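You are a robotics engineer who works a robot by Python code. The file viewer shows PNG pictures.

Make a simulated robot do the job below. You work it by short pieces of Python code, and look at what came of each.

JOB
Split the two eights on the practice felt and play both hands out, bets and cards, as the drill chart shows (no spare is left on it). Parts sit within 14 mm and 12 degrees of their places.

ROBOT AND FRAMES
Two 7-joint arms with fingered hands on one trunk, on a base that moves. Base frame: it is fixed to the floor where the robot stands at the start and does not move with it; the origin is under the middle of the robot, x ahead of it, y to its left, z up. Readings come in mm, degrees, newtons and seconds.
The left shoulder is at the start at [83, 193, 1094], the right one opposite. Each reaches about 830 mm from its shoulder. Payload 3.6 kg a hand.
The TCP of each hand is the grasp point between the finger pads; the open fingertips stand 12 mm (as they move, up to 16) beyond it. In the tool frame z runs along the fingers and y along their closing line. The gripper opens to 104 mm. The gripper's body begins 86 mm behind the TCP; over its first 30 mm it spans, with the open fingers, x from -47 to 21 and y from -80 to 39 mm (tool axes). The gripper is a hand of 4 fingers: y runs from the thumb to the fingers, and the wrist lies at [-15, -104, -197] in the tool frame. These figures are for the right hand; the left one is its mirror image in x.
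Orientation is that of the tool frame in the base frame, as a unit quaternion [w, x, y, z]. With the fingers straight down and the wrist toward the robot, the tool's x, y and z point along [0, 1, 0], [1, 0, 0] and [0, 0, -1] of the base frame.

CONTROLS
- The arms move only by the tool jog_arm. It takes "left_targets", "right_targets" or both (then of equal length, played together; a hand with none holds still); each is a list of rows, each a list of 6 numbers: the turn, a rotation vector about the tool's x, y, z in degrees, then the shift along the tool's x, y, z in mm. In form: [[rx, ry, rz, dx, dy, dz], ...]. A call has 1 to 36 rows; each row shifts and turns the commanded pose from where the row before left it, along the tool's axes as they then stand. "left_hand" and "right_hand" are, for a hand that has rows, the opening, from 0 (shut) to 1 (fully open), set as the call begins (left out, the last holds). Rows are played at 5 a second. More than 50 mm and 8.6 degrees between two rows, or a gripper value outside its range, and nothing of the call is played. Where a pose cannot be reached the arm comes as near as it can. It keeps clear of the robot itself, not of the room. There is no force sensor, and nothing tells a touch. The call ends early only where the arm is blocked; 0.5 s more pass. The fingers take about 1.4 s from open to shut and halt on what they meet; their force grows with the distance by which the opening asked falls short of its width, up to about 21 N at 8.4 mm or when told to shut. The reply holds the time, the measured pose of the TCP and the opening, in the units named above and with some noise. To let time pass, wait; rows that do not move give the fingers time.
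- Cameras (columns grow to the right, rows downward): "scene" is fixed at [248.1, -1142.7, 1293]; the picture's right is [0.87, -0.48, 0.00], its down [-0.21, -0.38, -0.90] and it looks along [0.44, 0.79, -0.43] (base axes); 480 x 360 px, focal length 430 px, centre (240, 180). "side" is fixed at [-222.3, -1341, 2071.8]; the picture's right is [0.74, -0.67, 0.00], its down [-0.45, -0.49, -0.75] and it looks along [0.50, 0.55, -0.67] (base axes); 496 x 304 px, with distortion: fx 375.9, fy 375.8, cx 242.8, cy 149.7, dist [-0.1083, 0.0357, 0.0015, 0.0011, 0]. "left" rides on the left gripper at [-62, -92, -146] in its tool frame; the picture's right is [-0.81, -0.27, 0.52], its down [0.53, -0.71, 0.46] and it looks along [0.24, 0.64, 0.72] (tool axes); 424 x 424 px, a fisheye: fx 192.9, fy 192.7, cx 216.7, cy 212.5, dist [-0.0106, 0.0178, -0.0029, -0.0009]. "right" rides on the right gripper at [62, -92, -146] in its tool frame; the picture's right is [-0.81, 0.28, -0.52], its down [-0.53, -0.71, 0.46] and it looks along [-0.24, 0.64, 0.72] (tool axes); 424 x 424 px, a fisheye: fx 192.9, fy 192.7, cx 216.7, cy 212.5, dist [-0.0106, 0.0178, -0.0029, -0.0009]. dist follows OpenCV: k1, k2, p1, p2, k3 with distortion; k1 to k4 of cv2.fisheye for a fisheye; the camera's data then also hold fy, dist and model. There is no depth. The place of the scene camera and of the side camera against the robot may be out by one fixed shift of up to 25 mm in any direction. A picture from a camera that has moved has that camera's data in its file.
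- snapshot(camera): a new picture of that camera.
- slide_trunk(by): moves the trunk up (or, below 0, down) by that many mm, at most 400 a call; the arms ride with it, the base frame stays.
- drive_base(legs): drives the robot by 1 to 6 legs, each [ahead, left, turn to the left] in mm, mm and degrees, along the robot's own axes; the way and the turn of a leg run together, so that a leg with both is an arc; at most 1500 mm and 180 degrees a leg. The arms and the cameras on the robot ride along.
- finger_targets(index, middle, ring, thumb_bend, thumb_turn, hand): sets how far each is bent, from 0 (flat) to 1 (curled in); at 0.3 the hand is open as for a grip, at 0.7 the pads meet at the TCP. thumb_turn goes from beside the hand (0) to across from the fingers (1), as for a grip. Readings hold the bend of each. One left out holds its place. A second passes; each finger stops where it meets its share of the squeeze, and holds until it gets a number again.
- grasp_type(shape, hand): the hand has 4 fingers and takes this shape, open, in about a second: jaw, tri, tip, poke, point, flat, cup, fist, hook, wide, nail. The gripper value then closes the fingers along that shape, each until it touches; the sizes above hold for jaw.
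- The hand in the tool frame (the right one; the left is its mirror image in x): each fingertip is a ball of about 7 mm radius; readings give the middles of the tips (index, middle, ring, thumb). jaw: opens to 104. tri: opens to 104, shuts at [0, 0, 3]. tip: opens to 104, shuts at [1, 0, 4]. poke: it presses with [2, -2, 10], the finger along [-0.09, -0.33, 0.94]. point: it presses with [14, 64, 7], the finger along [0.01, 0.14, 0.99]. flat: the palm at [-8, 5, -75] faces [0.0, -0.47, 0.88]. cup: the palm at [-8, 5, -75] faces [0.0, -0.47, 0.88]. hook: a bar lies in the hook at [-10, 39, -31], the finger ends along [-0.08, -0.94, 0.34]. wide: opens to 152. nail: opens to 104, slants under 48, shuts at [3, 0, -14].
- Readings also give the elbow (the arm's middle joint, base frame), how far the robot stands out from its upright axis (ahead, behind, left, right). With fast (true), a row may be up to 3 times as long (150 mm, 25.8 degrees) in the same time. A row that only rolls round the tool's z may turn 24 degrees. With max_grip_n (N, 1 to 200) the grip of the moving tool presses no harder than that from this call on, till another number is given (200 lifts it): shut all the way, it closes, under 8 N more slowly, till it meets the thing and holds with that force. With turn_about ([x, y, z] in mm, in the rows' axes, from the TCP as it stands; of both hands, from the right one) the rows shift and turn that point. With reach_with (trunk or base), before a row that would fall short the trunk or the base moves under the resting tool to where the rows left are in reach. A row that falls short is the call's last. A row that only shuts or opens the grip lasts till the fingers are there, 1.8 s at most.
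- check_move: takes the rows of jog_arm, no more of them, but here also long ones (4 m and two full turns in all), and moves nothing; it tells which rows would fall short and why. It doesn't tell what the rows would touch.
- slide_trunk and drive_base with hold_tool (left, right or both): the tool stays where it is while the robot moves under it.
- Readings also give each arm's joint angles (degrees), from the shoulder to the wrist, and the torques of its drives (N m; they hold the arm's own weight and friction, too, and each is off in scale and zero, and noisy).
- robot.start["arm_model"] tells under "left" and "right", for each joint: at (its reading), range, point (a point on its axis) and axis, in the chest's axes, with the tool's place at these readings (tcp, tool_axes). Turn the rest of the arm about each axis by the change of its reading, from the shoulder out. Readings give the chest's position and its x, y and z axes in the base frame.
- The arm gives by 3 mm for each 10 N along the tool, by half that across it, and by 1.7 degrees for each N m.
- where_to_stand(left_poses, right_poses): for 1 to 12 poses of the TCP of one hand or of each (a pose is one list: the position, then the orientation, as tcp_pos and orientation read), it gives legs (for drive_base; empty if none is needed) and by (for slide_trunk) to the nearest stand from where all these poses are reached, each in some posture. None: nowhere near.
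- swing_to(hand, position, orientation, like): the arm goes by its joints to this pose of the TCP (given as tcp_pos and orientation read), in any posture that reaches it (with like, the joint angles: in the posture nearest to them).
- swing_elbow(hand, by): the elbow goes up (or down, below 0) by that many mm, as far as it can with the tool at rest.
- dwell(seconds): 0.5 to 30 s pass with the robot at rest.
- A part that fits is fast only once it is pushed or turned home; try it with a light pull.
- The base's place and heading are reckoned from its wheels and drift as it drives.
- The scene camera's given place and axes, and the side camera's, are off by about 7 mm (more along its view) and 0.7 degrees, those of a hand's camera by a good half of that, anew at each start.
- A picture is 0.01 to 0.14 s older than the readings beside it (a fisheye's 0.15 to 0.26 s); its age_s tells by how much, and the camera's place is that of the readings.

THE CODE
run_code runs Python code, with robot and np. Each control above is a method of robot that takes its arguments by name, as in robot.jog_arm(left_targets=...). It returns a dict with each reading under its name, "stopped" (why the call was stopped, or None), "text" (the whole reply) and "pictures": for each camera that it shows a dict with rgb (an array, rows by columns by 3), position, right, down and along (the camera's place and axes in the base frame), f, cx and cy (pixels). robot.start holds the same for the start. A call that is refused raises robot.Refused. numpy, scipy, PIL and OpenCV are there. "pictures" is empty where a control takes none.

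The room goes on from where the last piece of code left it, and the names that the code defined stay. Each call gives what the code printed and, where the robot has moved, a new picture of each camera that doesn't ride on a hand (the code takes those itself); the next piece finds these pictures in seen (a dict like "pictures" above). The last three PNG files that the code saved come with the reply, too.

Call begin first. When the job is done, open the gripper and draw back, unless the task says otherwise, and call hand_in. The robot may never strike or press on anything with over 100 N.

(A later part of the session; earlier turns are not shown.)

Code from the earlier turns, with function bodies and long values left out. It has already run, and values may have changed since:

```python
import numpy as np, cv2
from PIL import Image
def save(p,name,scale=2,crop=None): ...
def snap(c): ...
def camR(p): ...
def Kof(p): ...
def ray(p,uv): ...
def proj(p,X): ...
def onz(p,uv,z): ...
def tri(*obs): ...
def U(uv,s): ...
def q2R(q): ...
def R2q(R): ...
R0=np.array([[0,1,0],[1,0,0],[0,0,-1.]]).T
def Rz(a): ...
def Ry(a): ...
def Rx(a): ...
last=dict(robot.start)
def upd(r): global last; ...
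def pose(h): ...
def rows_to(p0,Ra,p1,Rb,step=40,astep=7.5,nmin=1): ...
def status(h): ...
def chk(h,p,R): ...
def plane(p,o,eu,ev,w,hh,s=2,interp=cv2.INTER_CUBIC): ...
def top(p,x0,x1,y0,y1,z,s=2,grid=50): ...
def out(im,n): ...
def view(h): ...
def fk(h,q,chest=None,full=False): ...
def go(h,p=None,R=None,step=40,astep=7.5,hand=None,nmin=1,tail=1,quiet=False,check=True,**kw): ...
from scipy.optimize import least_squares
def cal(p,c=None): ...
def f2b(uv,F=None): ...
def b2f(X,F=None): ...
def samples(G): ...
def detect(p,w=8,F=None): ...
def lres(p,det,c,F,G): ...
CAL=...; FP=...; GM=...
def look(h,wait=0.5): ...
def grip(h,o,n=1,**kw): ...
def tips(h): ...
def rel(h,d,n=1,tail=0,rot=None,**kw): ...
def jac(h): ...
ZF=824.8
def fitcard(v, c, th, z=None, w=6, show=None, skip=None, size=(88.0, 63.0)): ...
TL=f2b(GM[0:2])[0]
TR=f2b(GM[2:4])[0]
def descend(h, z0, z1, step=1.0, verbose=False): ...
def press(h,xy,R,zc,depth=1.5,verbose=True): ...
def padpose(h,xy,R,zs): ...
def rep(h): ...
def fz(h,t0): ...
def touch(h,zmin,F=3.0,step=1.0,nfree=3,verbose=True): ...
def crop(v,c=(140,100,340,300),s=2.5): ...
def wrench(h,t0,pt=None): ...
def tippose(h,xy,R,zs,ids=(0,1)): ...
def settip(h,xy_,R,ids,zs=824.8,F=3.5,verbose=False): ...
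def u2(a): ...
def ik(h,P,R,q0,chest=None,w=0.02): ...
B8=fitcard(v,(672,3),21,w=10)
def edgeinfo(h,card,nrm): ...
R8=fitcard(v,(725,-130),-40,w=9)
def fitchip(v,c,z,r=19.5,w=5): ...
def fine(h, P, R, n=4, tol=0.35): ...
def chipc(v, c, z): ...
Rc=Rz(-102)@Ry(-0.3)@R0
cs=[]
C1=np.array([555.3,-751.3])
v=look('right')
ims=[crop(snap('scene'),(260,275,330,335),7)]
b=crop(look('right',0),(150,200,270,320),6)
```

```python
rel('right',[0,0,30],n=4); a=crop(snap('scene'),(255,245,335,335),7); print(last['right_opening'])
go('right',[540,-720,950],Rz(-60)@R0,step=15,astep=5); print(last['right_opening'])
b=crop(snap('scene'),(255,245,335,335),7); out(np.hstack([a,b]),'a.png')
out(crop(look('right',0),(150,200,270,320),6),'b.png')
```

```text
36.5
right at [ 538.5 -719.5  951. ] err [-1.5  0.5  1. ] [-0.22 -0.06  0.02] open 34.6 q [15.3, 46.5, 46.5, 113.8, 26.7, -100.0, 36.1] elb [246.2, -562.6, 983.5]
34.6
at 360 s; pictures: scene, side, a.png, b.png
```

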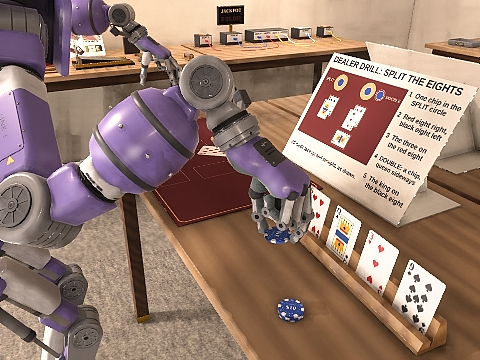

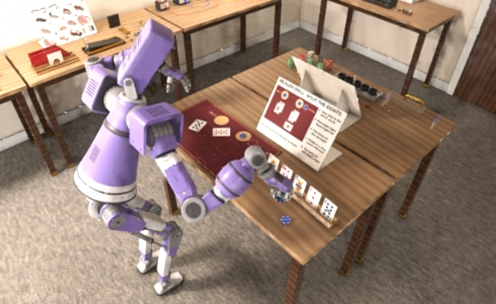

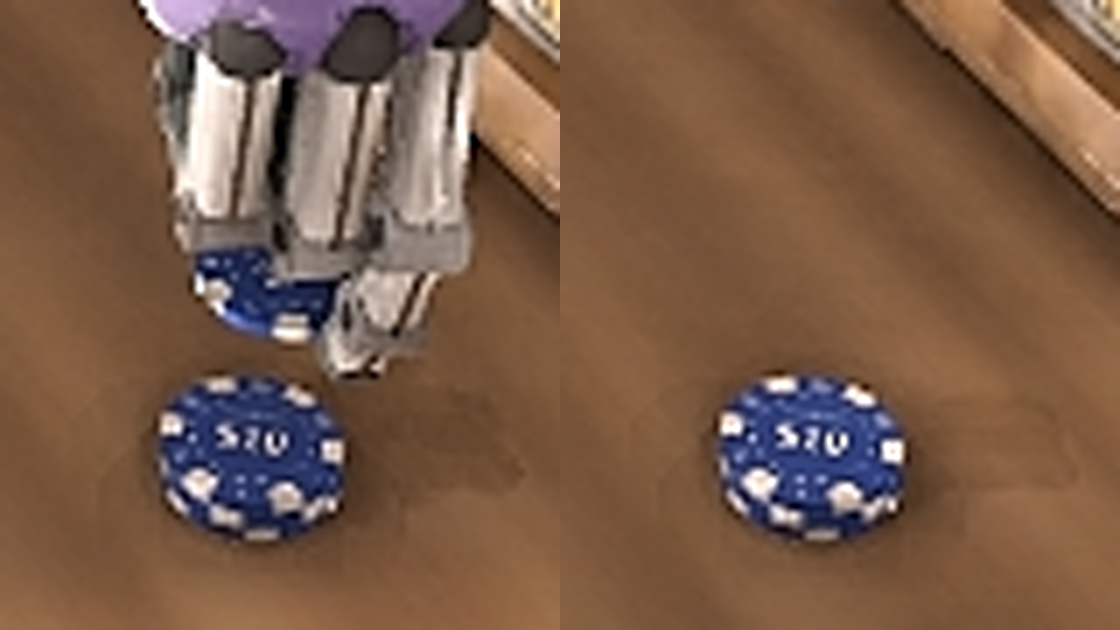

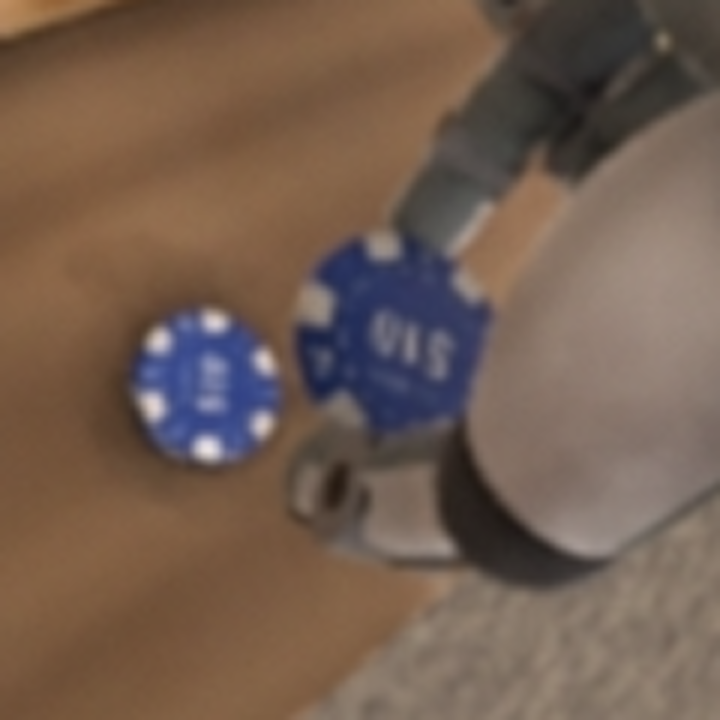

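```python
SP=f2b([0,252])[0]; print(SP)
go('right',[600,-480,960],Rz(0)@R0,step=30,astep=7,tail=0)
go('right',[730,-170,900],Rz(35)@R0,step=30,tail=0)
Rp=Rz(35)@Ry(-0.5)@R0
xy=SP[:2]-(Rp@np.array([0,-1.5,0]))[:2]
go('right',[xy[0],xy[1],855],Rp,step=30)
go('right',[xy[0],xy[1],838],Rp,step=10)
v=look('right',0); out(crop(v,(130,180,290,340),5),'b.png'); print(last['right_fingertips'])
```

```text
[788.41869113 -53.11690286 824.80708779]
right at [ 598.1 -478.9  960.9] err [-1.9  1.1  0.9] [-0.08  0.24  0.32] open 32.0 q [21.1, 49.3, 25.9, 134.6, 53.4, -94.4, 18.9] elb [272.2, -569.1, 987.2]
right at [ 733.6 -172.2  900.8] err [ 3.6 -2.2  0.8] [ 0.41  0.04 -0.03] open 33.0 q [64.6, 20.5, -35.2, 106.6, 36.3, -85.8, 10.3] elb [470.6, -417.2, 959.5]
right at [790.1 -53.7 854.2] err [ 0.5 -1.4 -0.8] [-0.24 -0.   -0.18] open 33.2 q [73.4, 3.1, -46.4, 78.1, 27.6, -72.1, 12.2] elb [508.9, -317.0, 981.1]
right at [789.3 -52.1 837.9] err [-0.3  0.2 -0.1] [-0.14 -0.05 -0.18] open 33.2 q [72.3, 2.8, -46.8, 76.2, 26.8, -69.6, 11.8] elb [506.4, -314.6, 975.2]
[[0.6, 23.1, 3.7], [-7.4, -3.0, -55.3], [-25.5, -5.6, -62.2], [-1.2, -25.9, 3.0]]
at 368 s; pictures: scene, side, b.png
```

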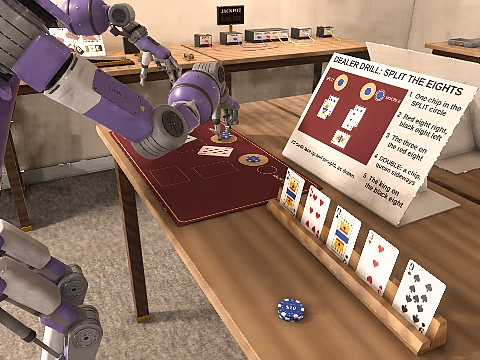

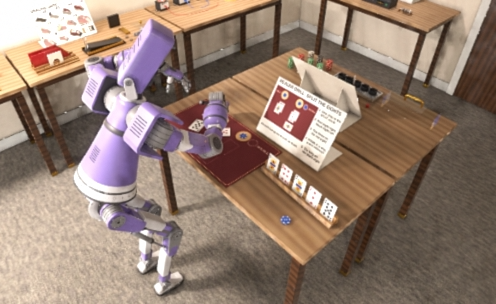

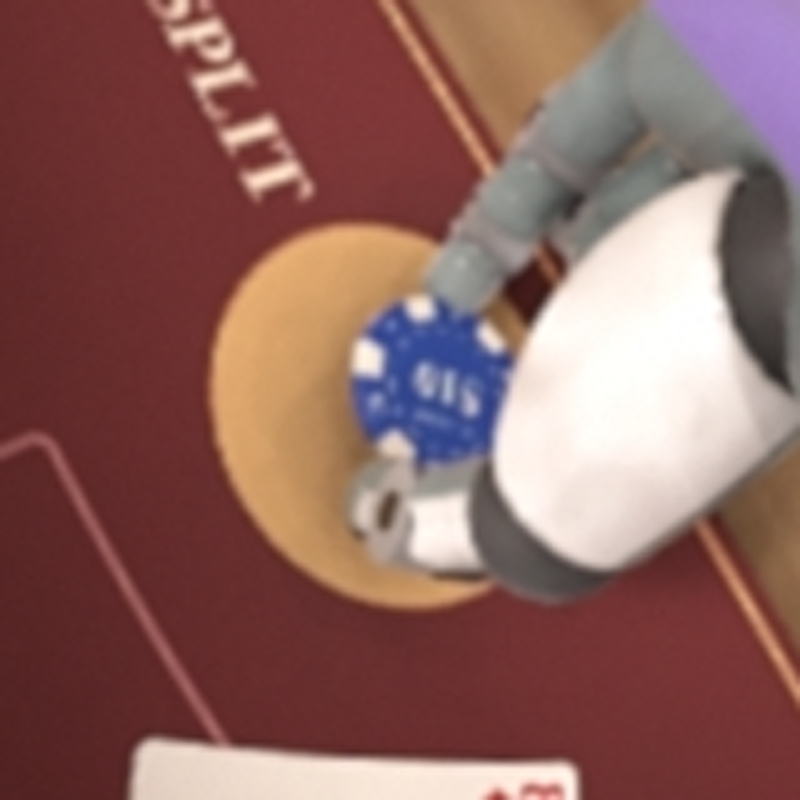

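```python
rel('right',[0,0,-2.3],n=2)
grip('right',0.55,max_grip_n=200); upd(robot.dwell(seconds=0.5))
rel('right',[0,0,25],n=3)
go('right',[790,-110,900],Rz(50)@R0,quiet=True)
v=look('right'); out(top(v,600,850,-280,60,ZF+2,3),'t.png'); print(chipc(v,SP[:2],828.1))
```

```text
[789.91869113 -56.21690286]
at 375 s; pictures: scene, side, t.png
```

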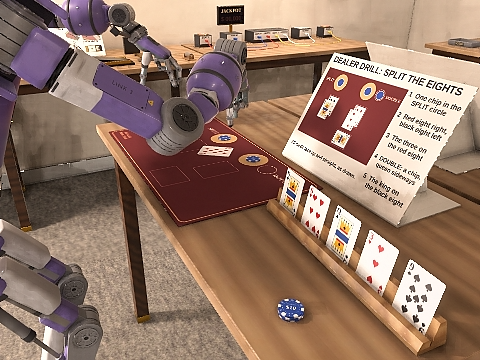

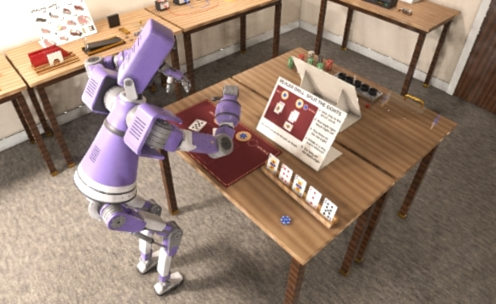

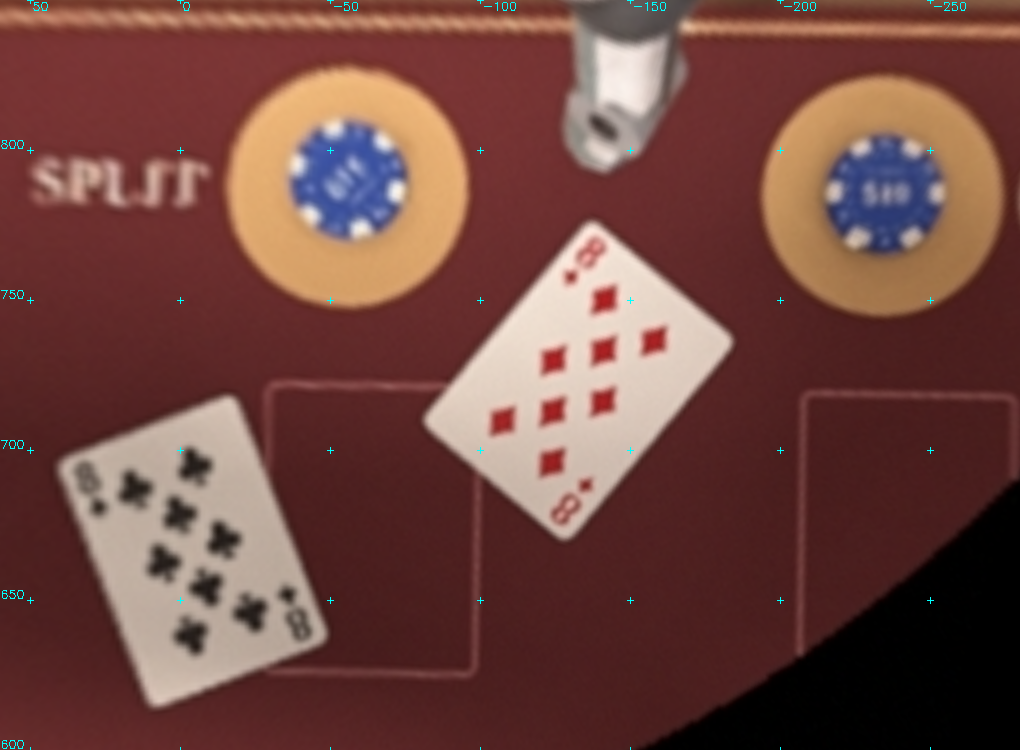

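```python
CC=47.
HL,HW=44.45,31.75
def sim(c,edge,a,dang,s,cc=None,mu=0.45):
    # edge: outward normal of the pushed edge relative to the card's long axis (90 left, 0 far, -90 right)
    cc=cc or CC; c=np.array(c,float); hn=HW if abs(edge)==90 else HL
    vp=-u2(c[2]+edge+dang); N=12; ds=s/N
    for i in range(N):
        n=u2(c[2]+edge); e=u2(c[2]+edge-90); r=n*hn+e*a
        v=(cc**2*vp+(r@vp)*r)/(cc**2+r@r)
        fn,ft=-(v@n),v@e
        if abs(ft)>mu*fn:
            d=-n+np.sign(ft)*mu*e; w=(r[0]*d[1]-r[1]*d[0])/cc**2; vc=d+w*np.array([-r[1],r[0]]); k=(vp@n)/(vc@n); v=d*k; a+=((vp-vc*k)@e)*ds
        w=(r[0]*v[1]-r[1]*v[0])/cc**2
        c[:2]+=v*ds; c[2]+=np.degrees(w*ds)
    return c
def plan(c,goal,edges,smax=60):
    best=None
    for seed in range(6):
        rg=np.random.default_rng(seed)
        lo=np.concatenate([[-(32 if abs(e)==90 else 22),-15,0] for e in edges]);hi=np.concatenate([[(32 if abs(e)==90 else 22),15,smax] for e in edges])
        def f(x):
            cc=np.array(c,float)
            for k,e in enumerate(edges): cc=sim(cc,e,*x[3*k:3*k+3])
            return np.r_[cc-goal,x[0::3]*.02,x[1::3]*.05,x[2::3]*.01]
        s=least_squares(f,lo+(hi-lo)*rg.uniform(.25,.75,len(lo)),bounds=(lo,hi))
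        if best is None or s.cost<best.cost: best=s
    return best.x.reshape(-1,3).round(1),best.fun[:3].round(1)
def fitfelt(v,w=6):
    # this picture's own felt pose, to take out the noise of the hand's pose
    p=dict(v); F=FP.copy()
    save_=CAL[v['hand']].copy(); CAL[v['hand']]=np.zeros(6)
    try:
        for ww in (w,3):
            d=detect(p,ww,F)
            so=least_squares(lambda x:np.r_[lres(p,d,np.zeros(6),np.r_[x,FP[3]],GM),(x-FP[:3])*[.1,.1,.5]],F[:3],loss='cauchy',f_scale=.5); F[:3]=so.x
    finally: CAL[v['hand']]=save_
    return F,len(d[0])
def fix(c,F):
    return np.r_[f2b(b2f(c[:2],F))[0,:2],c[2]-F[2]+FP[2]]
F,nn=fitfelt(v); print(F-FP,nn)
R8=fix(fitcard(v,R8[:2],R8[2]),F);B8=fix(fitcard(v,B8[:2],B8[2]),F); print(R8,B8)
GR=np.r_[TR[:2],FP[2]];GB=np.r_[TL[:2],FP[2]]
print(plan(R8,GR,[90,90,90])); print(plan(B8,GB,[90,90]))
```

```text
[-0.03468598 -1.21189929  0.01801604  0.        ] 39
card [ 723.4 -132.6  -40. ] size [89.4 64.2] n [18 18 26 26] med res 0.03
card [666.3  -3.2  21.2] size [89.4 64.4] n [17 16 25 25] med res 0.06
[ 723.47372645 -131.36619975  -39.99191768] [666.39443834  -1.92732448  21.14502961]
(array([[ -6.5,  -1.2,  33.9],
       [-10.7,  -1.9,  41.9],
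       [-17.9,  -3.3,  60. ]]), array([ 0.,  0., -0.]))
(array([[15.2,  1.5, 30.2],
       [17.5,  1.7, 37.4]]), array([ 0., -0.,  0.]))
at 375 s; pictures: none, as the robot has not moved
```

```python
def measure(h,c,show=None,z=None,w=8):
    v=look(h); F,nn=fitfelt(v); r=fix(fitcard(v,c[:2],c[2],z=z,w=w),F)
    if show: out(top(v,c[0]-110,c[0]+110,c[1]-140,c[1]+140,ZF+0.5,3),show)
    return r
def stroke(h,c,edge,a,dang,s,yaw=None,F=3.5,zs=824.8,gap=6):
    hn=HW if abs(edge)==90 else HL
    n=u2(c[2]+edge); e=u2(c[2]+edge-90); vp=-u2(c[2]+edge+dang)
    p=c[:2]+n*hn+e*a-vp*gap
    yaw=c[2]+edge+dang if yaw is None else yaw
    R=Rz(yaw)@Ry(6)@R0@Ry(3 if h=='right' else -3)
    t0=settip(h,p,R,(1,),zs=zs,F=F)
    L=s+gap-1.2; d=p+vp*L-tips(h)[1,:2]
    rel(h,np.r_[d,0],n=int(min(30,np.ceil(L/3)))); f=fz(h,t0); end=tips(h)[1]
    rel(h,np.r_[-vp*3,0]); rel(h,[0,0,14],n=2)
    pred=sim(c,edge,a,dang,s)
    # look from a place where the thumb does not hide the card
    sx=1 if h=='right' else -1
    go(h,np.r_[pred[:2]-R[:2,0]*sx*30-R[:2,1]*5,890],R,quiet=True)
    m=measure(h,pred,'t.png',w=10); print('F end',round(f,1),'tip end',end.round(1),'pred',pred.round(1),'got',m.round(1)); return m
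upd(robot.grasp_type(shape='tri',hand='right')); grip('right',0.9); upd(robot.dwell(seconds=0.5))
R8=stroke('right',R8,90,-6.5,-1.2,34)
```

```text
F 4.1 [[739.8, -96.3, 831.9]]
card [ 705.6 -156.2  -34.9] size [89.6 64.4] n [18 18 26 26] med res 0.06
F end 5.7 tip end [ 719.6 -126.6  832.4] pred [ 703.6 -158.2  -35. ] got [ 705.  -156.2  -35. ]
at 388 s; pictures: scene, side, t.png
```

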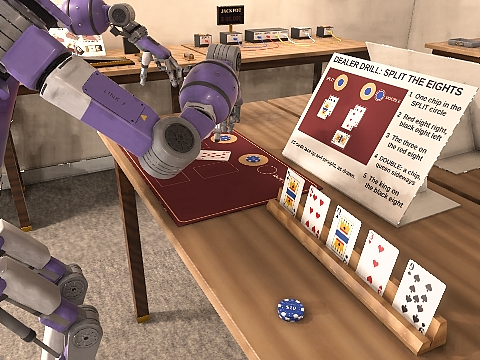

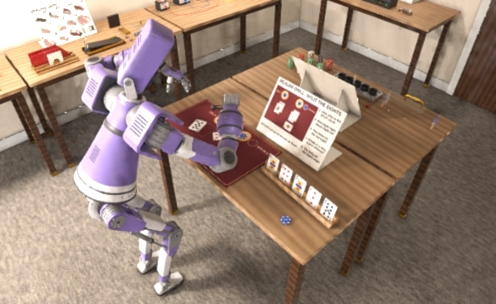

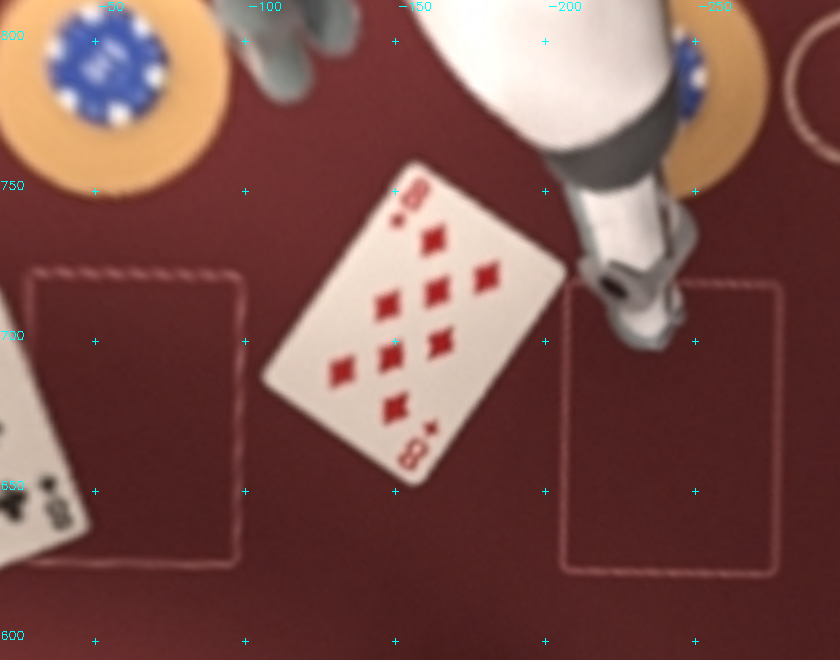

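```python
for ed in ([90,90,90],[90,90]):
    pl,er=plan(R8,GR,ed); print(pl,er)
    R8=stroke('right',R8,90,pl[0,0],pl[0,1],pl[0,2]+1)
```

```text
[[ -6.2  -0.8  17.3]
 [-11.2  -1.5  29.2]
 [-20.3  -3.   58.6]] [ 0. -0. -0.]
F 5.3 [[721.7, -123.3, 832.5]]
card [ 697.1 -168.3  -35.8] size [89.5 64.3] n [16 16 26 11] med res 0.05
F end 8.9 tip end [ 711.8 -138.9  831.5] pred [ 695.5 -171.5  -32.7] got [ 696.8 -167.5  -35.7]
[[-15.   -1.9  37.3]
 [-20.4  -2.7  55.1]] [ 0. -0. -0.]
F 5.1 [[707.0, -130.3, 831.4]]
card [ 677.1 -195.9  -31.7] size [89.5 64.4] n [18 18 26 26] med res 0.05
F end 6.6 tip end [ 680.5 -162.5  832.4] pred [ 680.7 -198.4  -23.8] got [ 677.6 -196.5  -31.6]
at 411 s; pictures: scene, side, t.png
```

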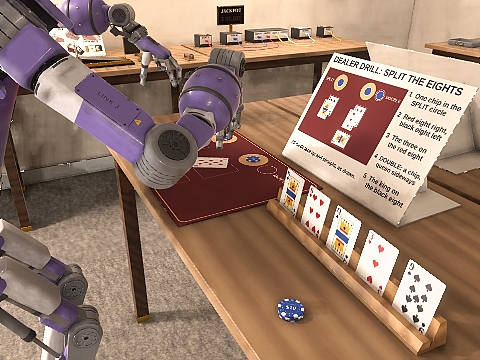

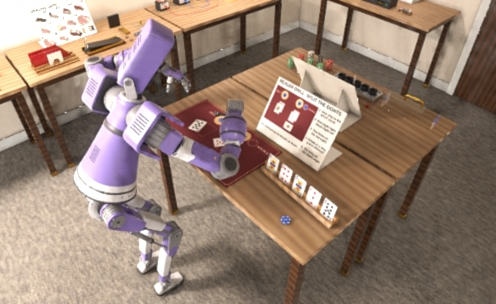

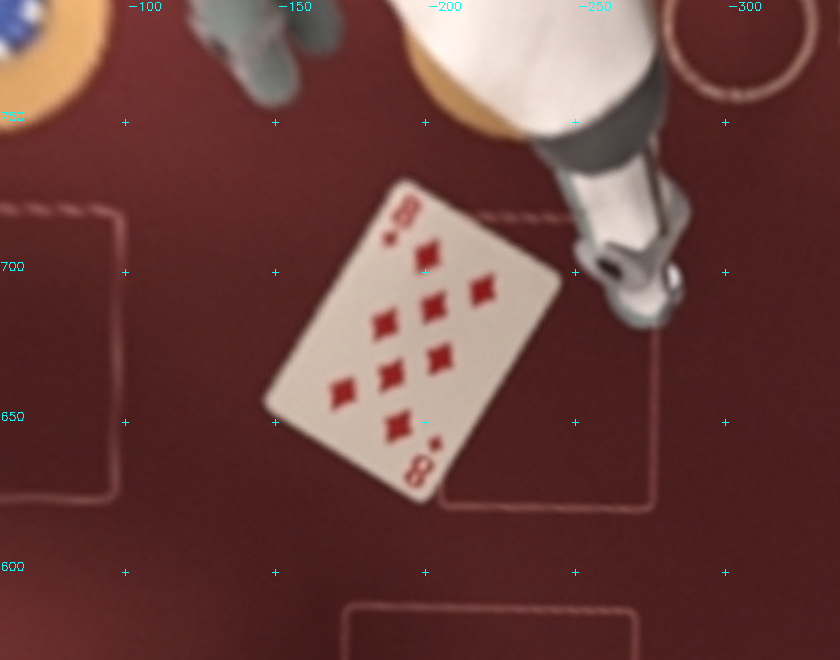

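```python
CC=58.
pl,er=plan(R8,GR,[90,90]); print(pl,er)
R8=stroke('right',R8,90,-34,15,28)
```

```text
[[-32.  -15.   42.1]
 [-32.   15.   27.9]] [-4.4 -2.6 -4.6]
F 5.7 [[663.5, -145.2, 831.5]]
card [ 670.4 -212.8  -18.1] size [89.6 64.5] n [18 18 26 26] med res 0.05
F end 5.7 tip end [ 657.9 -175.2  832.3] pred [ 675.4 -221.1  -23.7] got [ 670.8 -213.4  -18.2]
at 422 s; pictures: scene, side, t.png
```

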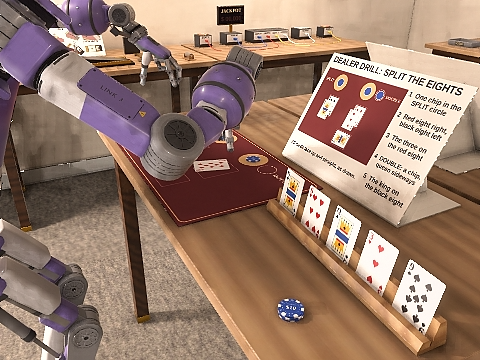

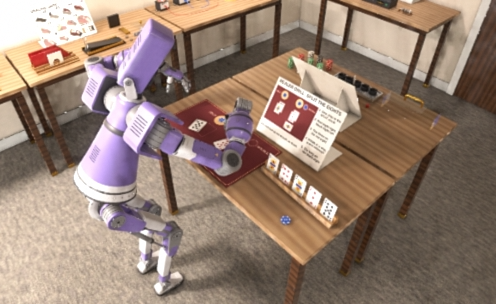

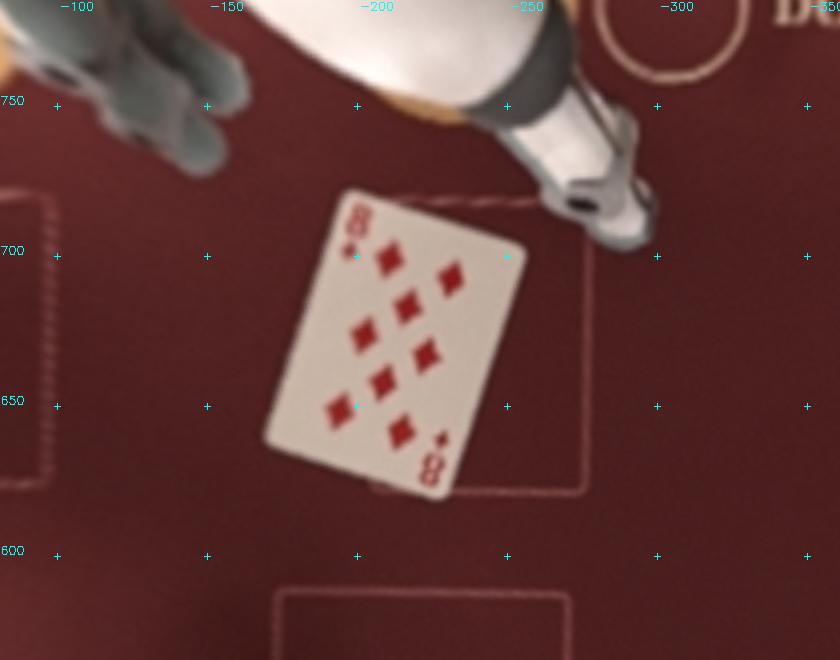

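```python
CC=49.; sim.__defaults__=(None,0.08)
print(sim(R8,90,-38,8,26))
R8=stroke('right',R8,90,-38,8,26)
print(plan(R8,GR,[90]))
```

```text
[ 668.61127194 -231.0961035    -4.67321183]
F 3.9 [[645.2, -163.2, 832.0]]
card [ 669.1 -217.7  -14.7] size [89.5 64.5] n [17 17 26 26] med res 0.06
F end 5.6 tip end [ 641.6 -196.3  832.3] pred [ 668.6 -231.1   -4.7] got [ 670.  -217.2  -14.7]
(array([[-30.4,   7.8,  31.2]]), array([-2. ,  0.1,  0.4]))
at 433 s; pictures: scene, side, t.png
```

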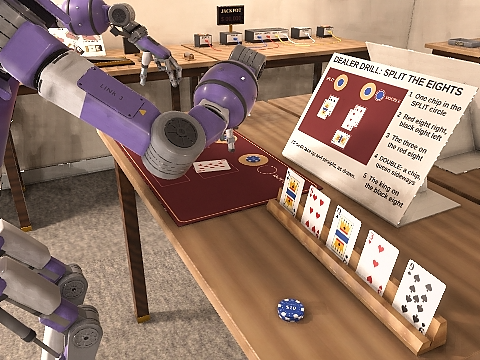

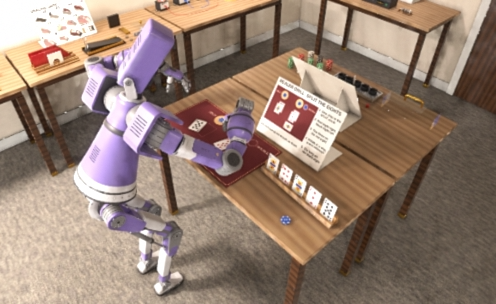

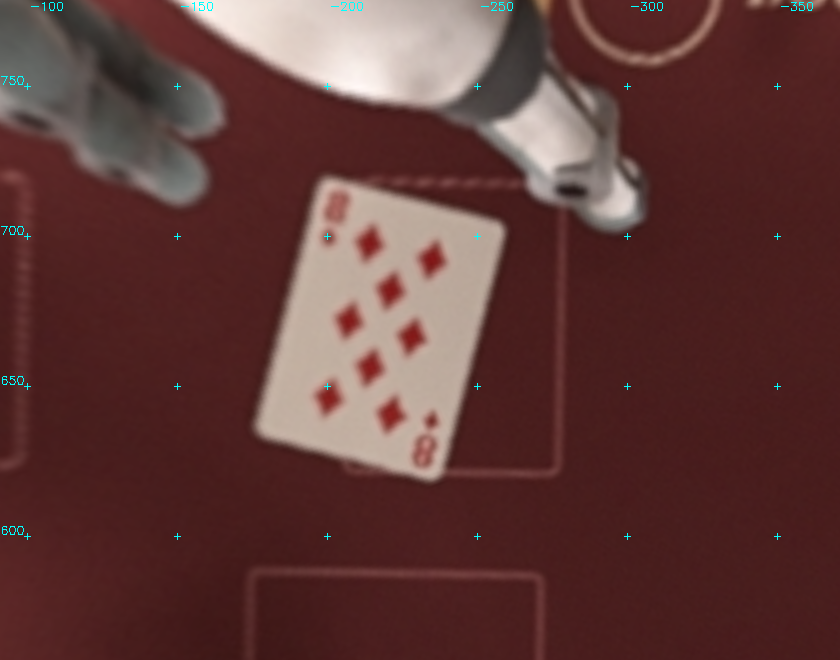

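```python
R8=stroke('right',R8,90,-33,3,22,F=4.5)
print(plan(R8,GR,[90]))
```

```text
F 4.7 [[648.4, -175.1, 832.9]]
card [ 668.4 -232.8   -7.2] size [88.9 64. ] n [ 8 16 25  9] med res 0.07
F end 6.8 tip end [ 643.  -195.3  831.2] pred [ 668.6 -233.3   -3.8] got [ 668.3 -231.9   -7.1]
(array([[-30.2,   0.2,  13.1]]), array([-2.2, -0. ,  0.1]))
at 445 s; pictures: scene, side, t.png
```

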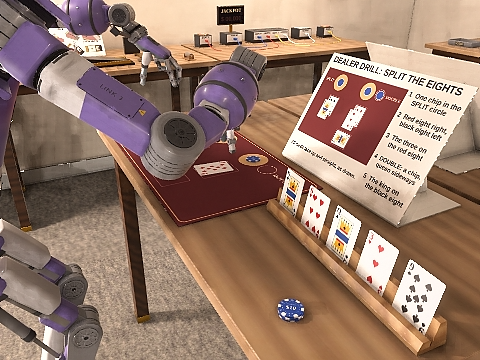

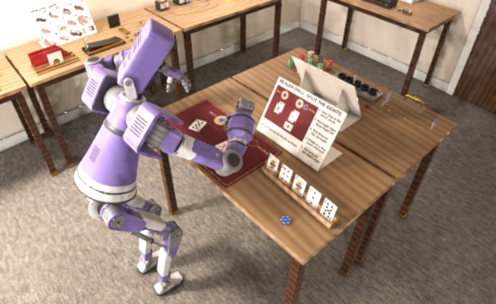

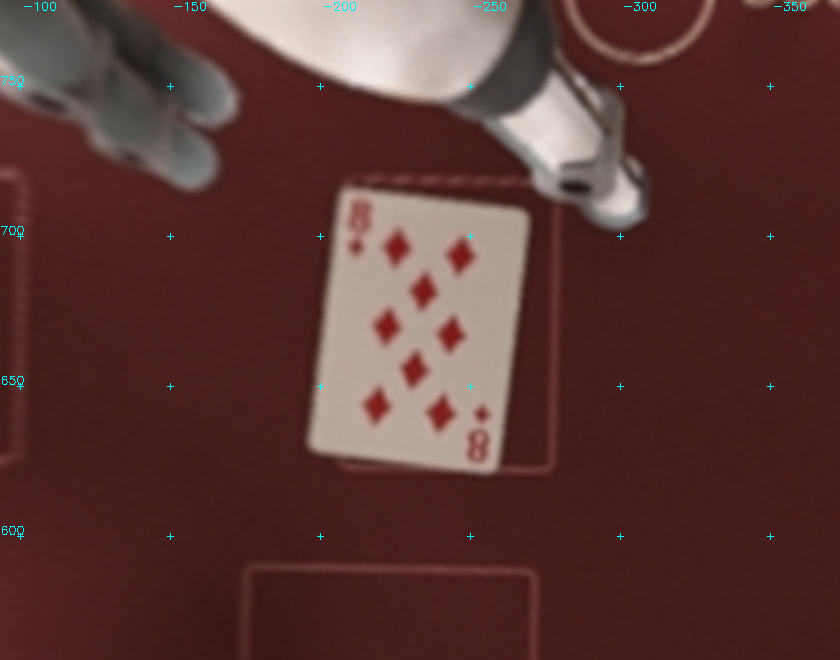

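```python
R8=stroke('right',R8,90,-34,2,15.5,F=4.5); print(R8-GR)
Image.open('t.png').save('red.png')
print(plan(B8,GB,[90,90]))
```

```text
F 5.4 [[639.3, -190.6, 831.7]]
card [ 667.2 -243.5   -1.9] size [89.3 64. ] n [ 4 15 22  1] med res 0.06
F end 5.5 tip end [ 638.6 -210.1  831.9] pred [ 668.5 -243.     0.8] got [ 668.5 -243.    -1.8]
[-2.06107248 -1.23453087 -0.82058435]
(array([[19.5,  1.8, 43.8],
       [13.3,  0.9, 24.5]]), array([-0., -0.,  0.]))
at 456 s; pictures: scene, side, t.png, red.png
```

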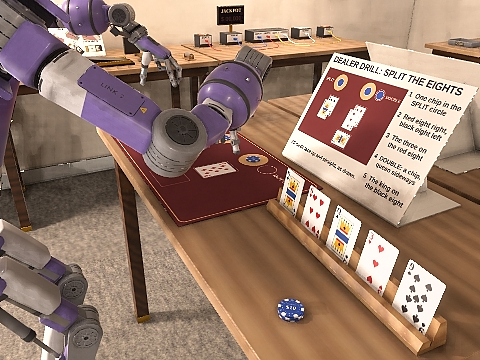

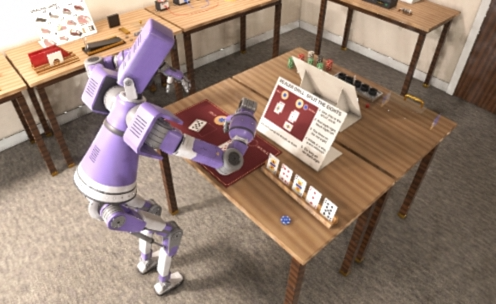

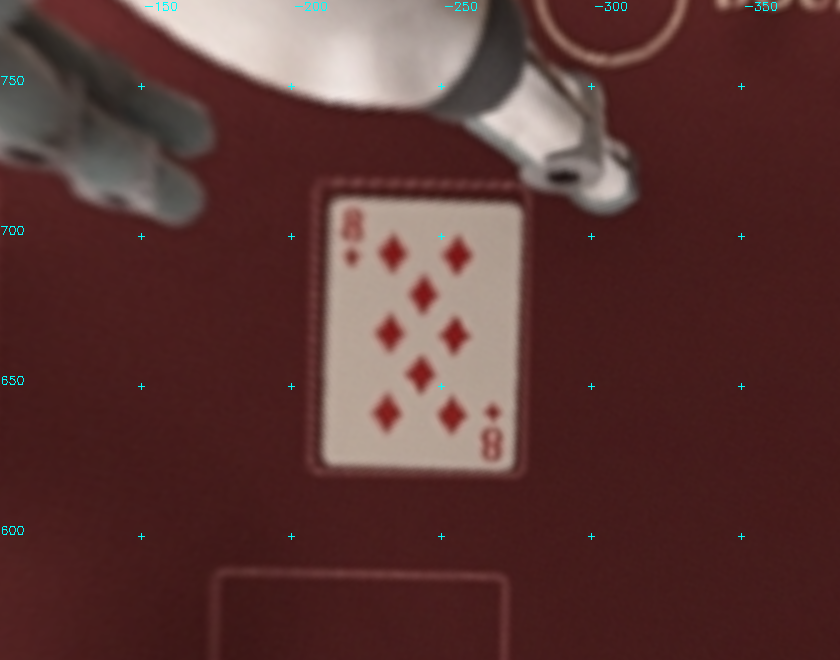

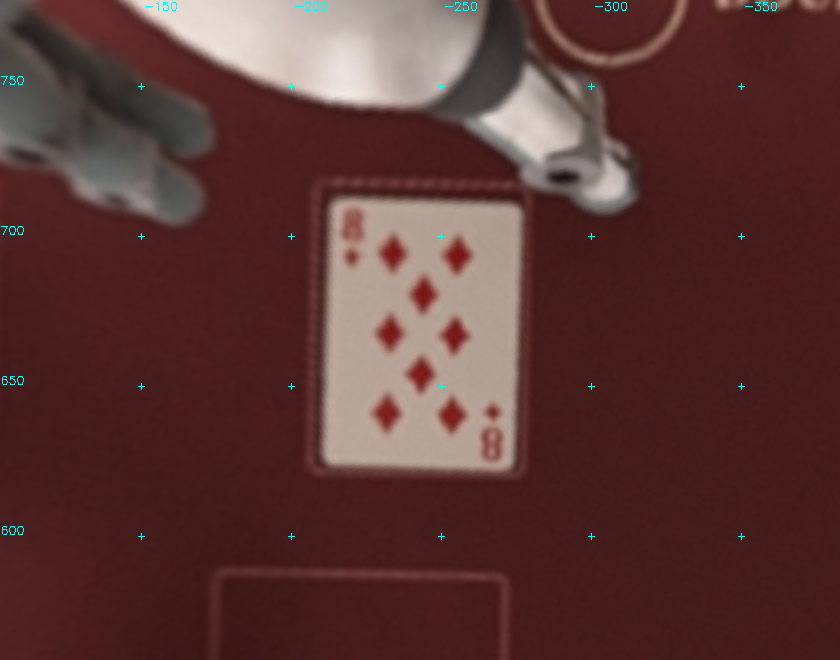

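```python
go('left',[620,300,1040],Rz(-35)@R0,quiet=True)
go('right',[680,-40,900],Rz(95)@Ry(6)@R0)
B8=stroke('right',B8,90,18,0,36,yaw=100,F=4.5)
print(plan(B8,GB,[90]),plan(B8,GB,[90,90]))
```

```text
right at [676.4 -36.6 901.9] err [-3.6  3.4  1.9] [-0.2   0.03  0.05] open 92.6 q [81.5, 5.9, -51.7, 84.6, 65.9, -88.5, -34.6] elb [531.1, -332.2, 1010.7]
F 7.3 [[668.8, 41.5, 832.7]]
card [674.1 -30.7   9.6] size [89.9 64.6] n [18 16 24 26] med res 0.07
F end 2.2 tip end [682.2   2.7 830.4] pred [673.3 -33.5   9.5] got [674.  -30.6   9.6]
(array([[18.4, -3.9, 34.5]]), array([ 0.2,  0. , -0. ])) (array([[19.8, -0. , 28.6],
       [ 6. , -0.6,  6.2]]), array([ 0., -0.,  0.]))
at 472 s; pictures: scene, side, t.png
```

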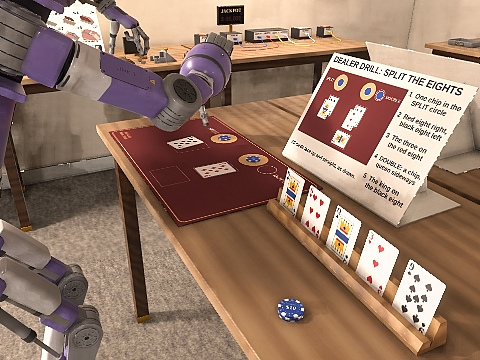

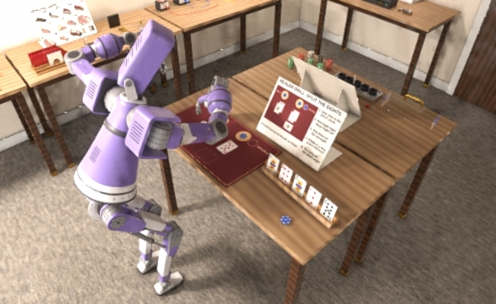

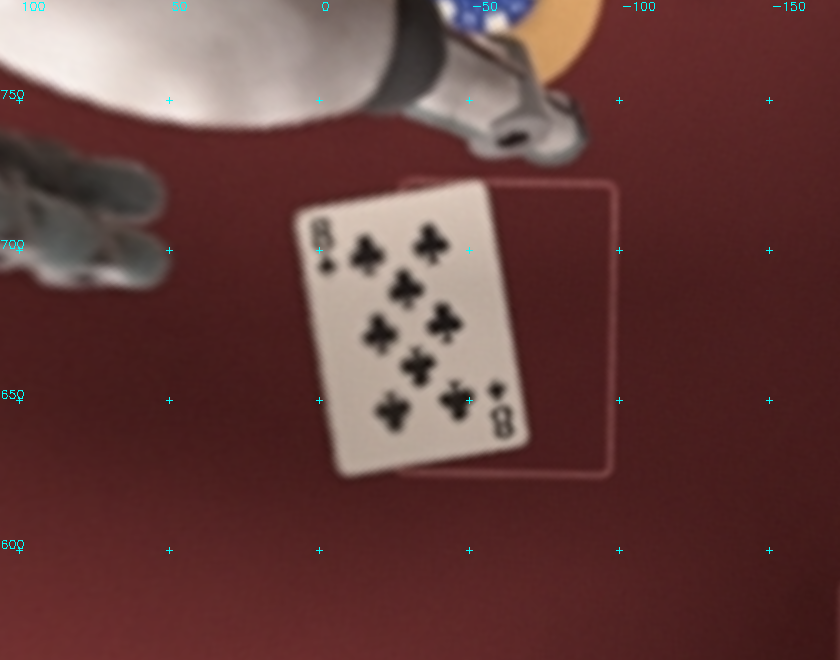

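```python
B8=stroke('right',B8,90,20,-2,22,yaw=95,F=4)
pl,er=plan(B8,GB,[90]); print(pl,er)
B8=stroke('right',B8,90,pl[0,0],0,pl[0,2]+1,yaw=92,F=4); print(B8-GB)
```

```text
F 6.6 [[685.4, 8.5, 832.3]]
card [674.5 -47.    2.8] size [89.1 64.3] n [18 18 26 26] med res 0.06
F end 6.6 tip end [691.1 -19.  832.1] pred [674.4 -50.2   2. ] got [674.  -46.9   2.8]
[[11.5  3.9 16. ]] [-0. -0.  0.]
F 4.2 [[682.0, -10.4, 830.9]]
card [673.6 -56.7  -0.7] size [89.2 64.6] n [18 14 21 26] med res 0.05
F end 3.3 tip end [685.7 -32.3 831.5] pred [ 6.731e+02 -6.320e+01 -6.000e-01] got [ 6.742e+02 -5.770e+01 -6.000e-01]
[0.37302117 4.39422122 0.31413294]
at 494 s; pictures: scene, side, t.png
```

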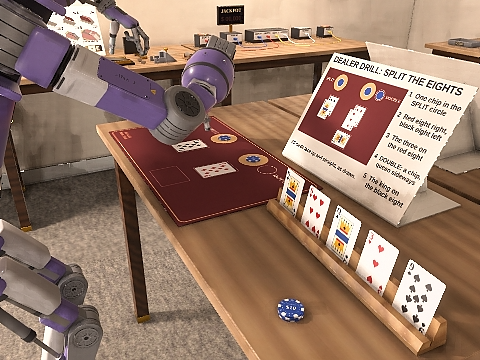

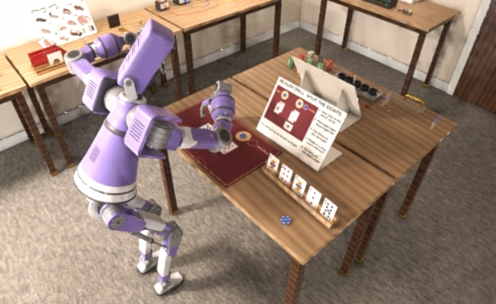

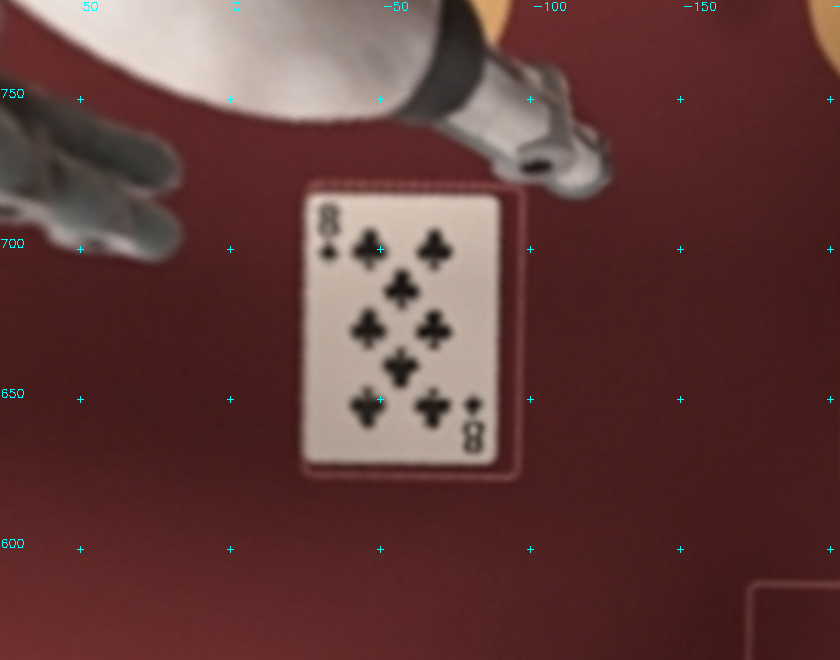

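```python
B8=stroke('right',B8,90,2,0,5.5,yaw=90,F=4.5); print(B8-GB)
```

```text
F 6.5 [[676.4, -19.2, 831.7]]
card [674.1 -60.1  -0.7] size [89.2 64.3] n [18 18 26 26] med res 0.04
F end 5.0 tip end [678.8 -28.9 831.5] pred [674.  -63.2  -0.8] got [674.1 -60.6  -0.7]
[0.25901192 1.49470778 0.29408185]
at 504 s; pictures: scene, side, t.png
```

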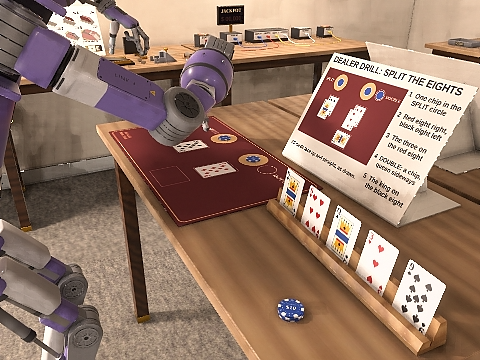

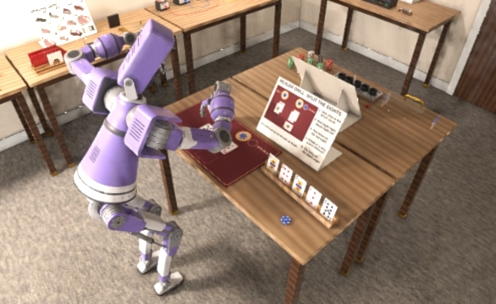

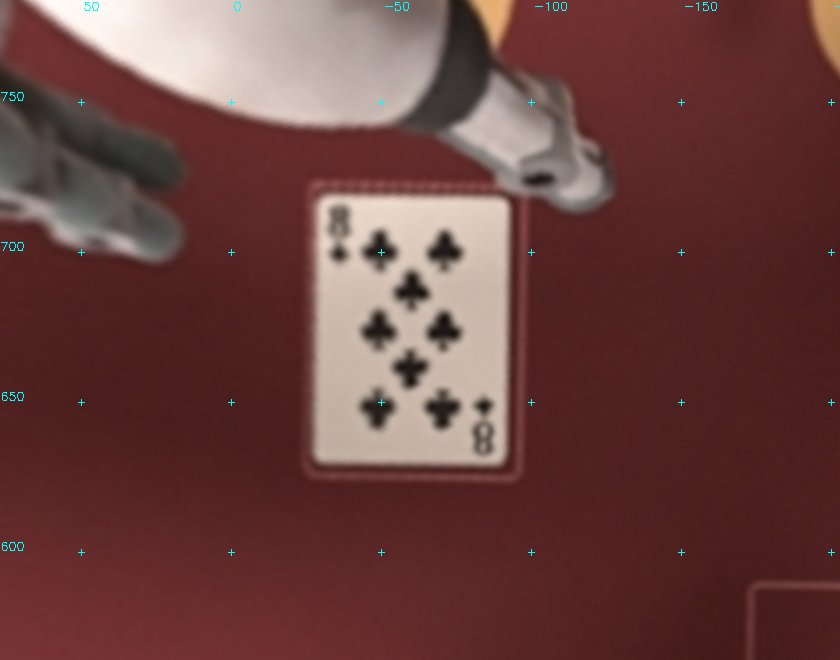

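```python
def Rcard(psi,t): return Rz(psi)@Ry(-(90-t))@Rz(-90)@R0
Rg=Rcard(-5.3,16); print(Rg.round(2))
def chest_at(x,y,hd=0):
    cp=np.array(last['chest position']);cR=np.array(last['chest axes']).T; b=last['robot x, y, heading']
    M=Rz(hd-b[2]); return np.array([x,y,0])+M@(cp-np.array([b[0],b[1],0])),M@cR
q0=[28,44,28,96,2,-100,70]
for n,P in dict(three=[689,-768,886],queen=[697,-683,886],king=[713,-513,886]).items():
    for b in [(200,-131),(150,-131),(150,0),(120,-50)]:
        ch=chest_at(*b)
        s1=ik('right',np.array(P),Rg,q0,ch); s2=ik('right',np.array(P)-Rg[:,2]*100,Rg,s1[0],ch)
        print(n,b,s1[:3],'|',s2[:3])
Rpl=Rz(-91)@R0
for n,P,Rr in [('three',[660,-224,836],Rpl),('king',[664,-44,836],Rpl),('queen',[553,-208,836],Rz(-1)@R0)]:
    for b in [(200,-131),(200,0),(200,150),(150,150),(200,300),(100,0)]:
        print(n,b,ik('right',np.array(P),Rr,q0,chest_at(*b))[:3])
```

```text
[[ 0.27 -0.09  0.96]
 [-0.03 -1.   -0.09]
 [ 0.96  0.   -0.28]]
three (200, -131) (array([ 29.3,  19.5,  43.5,  86.8,  11.8, -24.5,  81.1]), 0.0, array([ 300., -445.,  895.])) | (array([ 11.6,  17.6,  51. , 104.4,  21.6, -29.4,  82.6]), 0.0, array([ 208., -438.,  896.]))
three (150, -131) (array([ 38.4,  20.3,  40.2,  78. ,   5.4, -22.6,  82.6]), 0.0, array([ 295., -448.,  905.])) | (array([ 20.5,  18.8,  46.8,  99.1,  14.8, -30.4,  83.8]), 0.0, array([ 204., -443.,  893.]))
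three (150, 0) (array([ 65. ,  38.2,  60. ,  28.6,  66.1, -18.7,  -7.1]), 0.2, array([ 370., -404., 1010.])) | (array([ 51.9,  26.9,  73.4,  65.4,  42.3, -38.9,  19.5]), 0.0, array([ 336., -357.,  944.]))
three (120, -50) (array([50.3, 37.5, 27.7, 46.2, 19.8, -9.1, 78.6]), 0.0, array([ 305., -442.,  972.])) | (array([ 26.7,  33.9,  41.9,  76.2,  24. , -22. ,  81.3]), 0.0, array([ 207., -431.,  933.]))
queen (200, -131) (array([ 28.4,   6.5,  40.8, 100.8,  -2.7, -29. ,  87. ]), 0.0, array([ 297., -377.,  874.])) | (array([ 11.5,   5.3,  45.8, 118.6,   7.2, -33.7,  88.4]), 0.0, array([ 204., -372.,  878.]))
queen (150, -131) (array([ 36.7,   7.5,  38.3,  92.2,  -9.4, -27.5,  89.3]), 0.0, array([ 291., -381.,  883.])) | (array([ 19.9,   6.8,  41.9, 112.9,   0.6, -34.9,  89.7]), 0.0, array([ 201., -378.,  874.]))
queen (150, 0) (array([ 42.1,  28.8,  37.3,  64.6,  13. , -17.3,  79.5]), 0.0, array([ 308., -357.,  932.])) | (array([ 22.5,  26.5,  46.2,  88.2,  21. , -26.6,  81.2]), 0.0, array([ 216., -349.,  911.]))
queen (120, -50) (array([ 45.8,  20. ,  38.6,  70.6,   0.1, -20.3,  83.2]), 0.0, array([ 301., -365.,  917.])) | (array([ 27.4,  18.7,  43.9,  94.8,   9.8, -30.6,  84.1]), 0.0, array([ 210., -360.,  892.]))
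king (200, -131) (array([ 18.6,   2.8,  11.1, 114.9, -46.1, -44.9, 129.4]), 0.0, array([ 250., -343.,  869.])) | (array([  0.9,   1.3,  12.8, 134.1, -42.8, -46.3, 128.2]), 0.0, array([ 156., -335.,  889.]))
king (150, -131) (array([ 26.9,   8.5,   5.4, 105.7, -47.5, -49.2, 135.2]), 0.0, array([ 246., -371.,  873.])) | (array([ 10. ,   8.3,   7.7, 127.1, -44. , -53.3, 131.7]), 0.0, array([ 155., -371.,  878.]))
king (150, 0) (array([ 37.9,   2.5,  35.6,  94.6, -18.2, -28.3,  93.8]), 0.0, array([ 299., -222.,  880.])) | (array([ 21.3,   2.1,  37.4, 116. ,  -8.1, -36.3,  93.2]), 0.0, array([ 209., -221.,  870.]))
king (120, -50) (array([ 39.5,  -0.6,  28.6,  93.9, -33.7, -30.4, 107. ]), 0.0, array([ 280., -252.,  882.])) | (array([ 22.7,  -0.3,  28.3, 116.9, -23.1, -38.8, 103.7]), 0.0, array([ 189., -253.,  868.]))
three (200, -131) (array([ 104.9,   16.9, -101.7,   93. ,   70.7, -112. ,  169. ]), 1.1, array([ 566., -386., 1111.]))
three (200, 0) (array([ 100.3,   39.4,  -95.9,  104.5,   59.3, -112. ,  157.4]), 0.1, array([ 515., -367., 1104.]))
three (200, 150) (array([  71.7,   56.7,  -58.3,  104.3,   36.9, -112. ,  126.9]), 0.1, array([ 413., -288., 1056.]))
three (150, 150) (array([  72.3,   47.4,  -51.6,   91.4,   29.1, -112. ,  116.9]), 0.1, array([ 391., -256., 1034.]))
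three (200, 300) (array([  45.3,   34.3,    7.5,   89.7,   -6.2, -104. ,   71.7]), 0.0, array([375., -70., 948.]))
three (100, 0) (array([  93.4,   27.9,  -79.2,   76.7,   44.5, -112. ,  134.8]), 0.1, array([ 434., -312., 1070.]))
king (200, -131) (array([ 102.8,  -18. , -101.7,   53.7,   73.3, -112. ,  164. ]), 0.1, array([ 545., -199., 1105.]))
king (200, 0) (array([ 105. ,    8. , -101.9,   84.5,   72.8, -112. ,  169. ]), 2.3, array([ 572., -207., 1110.]))
king (200, 150) (array([ 102. ,   34.1,  -97.9,  101.9,   62.1, -112. ,  160.5]), 0.1, array([ 531., -193., 1106.]))
king (150, 150) (array([  99.3,   29.8,  -91.6,   88.9,   56.7, -112. ,  149.8]), 0.1, array([ 489., -171., 1094.]))
king (200, 300) (array([  80.9,   54.7,  -70.2,  104.5,   42.2, -112. ,  134.1]), 0.1, array([ 436., -130., 1070.]))
king (100, 0) (array([  98.3,   -1.7,  -86.4,   52. ,   50.9, -112. ,  142.5]), 0.1, array([ 463., -153., 1083.]))
queen (200, -131) (array([  29.7,   22.1,  -41.3,  141. ,   -8.5, -102. ,   44.3]), 1.3, array([ 303., -422.,  886.]))
queen (200, 0) (array([ 15.9,  41.9, -11.3, 141. ,  19.6, -84.4,  38.5]), 17.5, array([ 249., -395.,  944.]))
queen (200, 150) (array([ -7.5,  43.8,  26.5, 132.7,  41.9, -66.7,  15.6]), 0.0, array([ 166., -266.,  989.]))
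queen (150, 150) (array([  5.6,  48.2,  16.5, 125.3,  41.1, -68.2,  18.2]), 0.0, array([ 169., -279.,  983.]))
queen (200, 300) (array([  8.1,  35.1,  45.4, 106.9,  55.9, -78.1, -22.7]), 0.0, array([207., -87., 945.]))
queen (100, 0) (array([ 32.7,  34.9, -16. , 127.4,  18.7, -85.7,  32.7]), 0.0, array([ 221., -363.,  925.]))
at 504 s; pictures: none, as the robot has not moved
```

```python
go('right',[700,-150,980],Rz(60)@R0,quiet=True)
go('right',[620,-480,1030],Rz(0)@R0)
go('right',[550,-730,990],Rz(-60)@R0)
go('right',[550,-750,980],Rcard(-5.3,60))
P3=np.array([689,-768,886.])
go('right',P3-Rg[:,2]*130+[0,0,30],Rg)
grip('right',0.68)
v=look('right'); save(v,'r.png',2)
```

```text
right at [ 620.7 -483.3 1031.2] err [ 0.7 -3.3  1.2] [ 0.    0.   -0.16] open 92.9 q [33.6, 64.1, 20.1, 129.9, 64.9, -94.7, 27.6] elb [309.3, -609.6, 1062.2]
right at [ 551.2 -730.2  987.9] err [ 1.2 -0.2 -2.1] [ 0.03 -0.11  0.27] open 92.9 q [16.0, 54.5, 46.3, 110.7, 32.4, -101.7, 39.3] elb [255.9, -590.1, 1017.2]
right at [ 547.9 -748.3  981.3] err [-2.1  1.7  1.3] [-0.1   0.18 -0.07] open 92.9 q [22.1, 36.8, 52.1, 117.8, 14.3, -97.4, 67.7] elb [267.6, -528.4, 949.0]
right at [ 563.8 -756.4  951.8] err [-0.8  0.1 -0. ] [-0.17  0.04  0.  ] open 92.9 q [19.8, 10.5, 63.5, 112.5, 32.9, -43.1, 61.7] elb [240.7, -406.1, 880.2]
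at 515 s; pictures: scene, side, r.png
```

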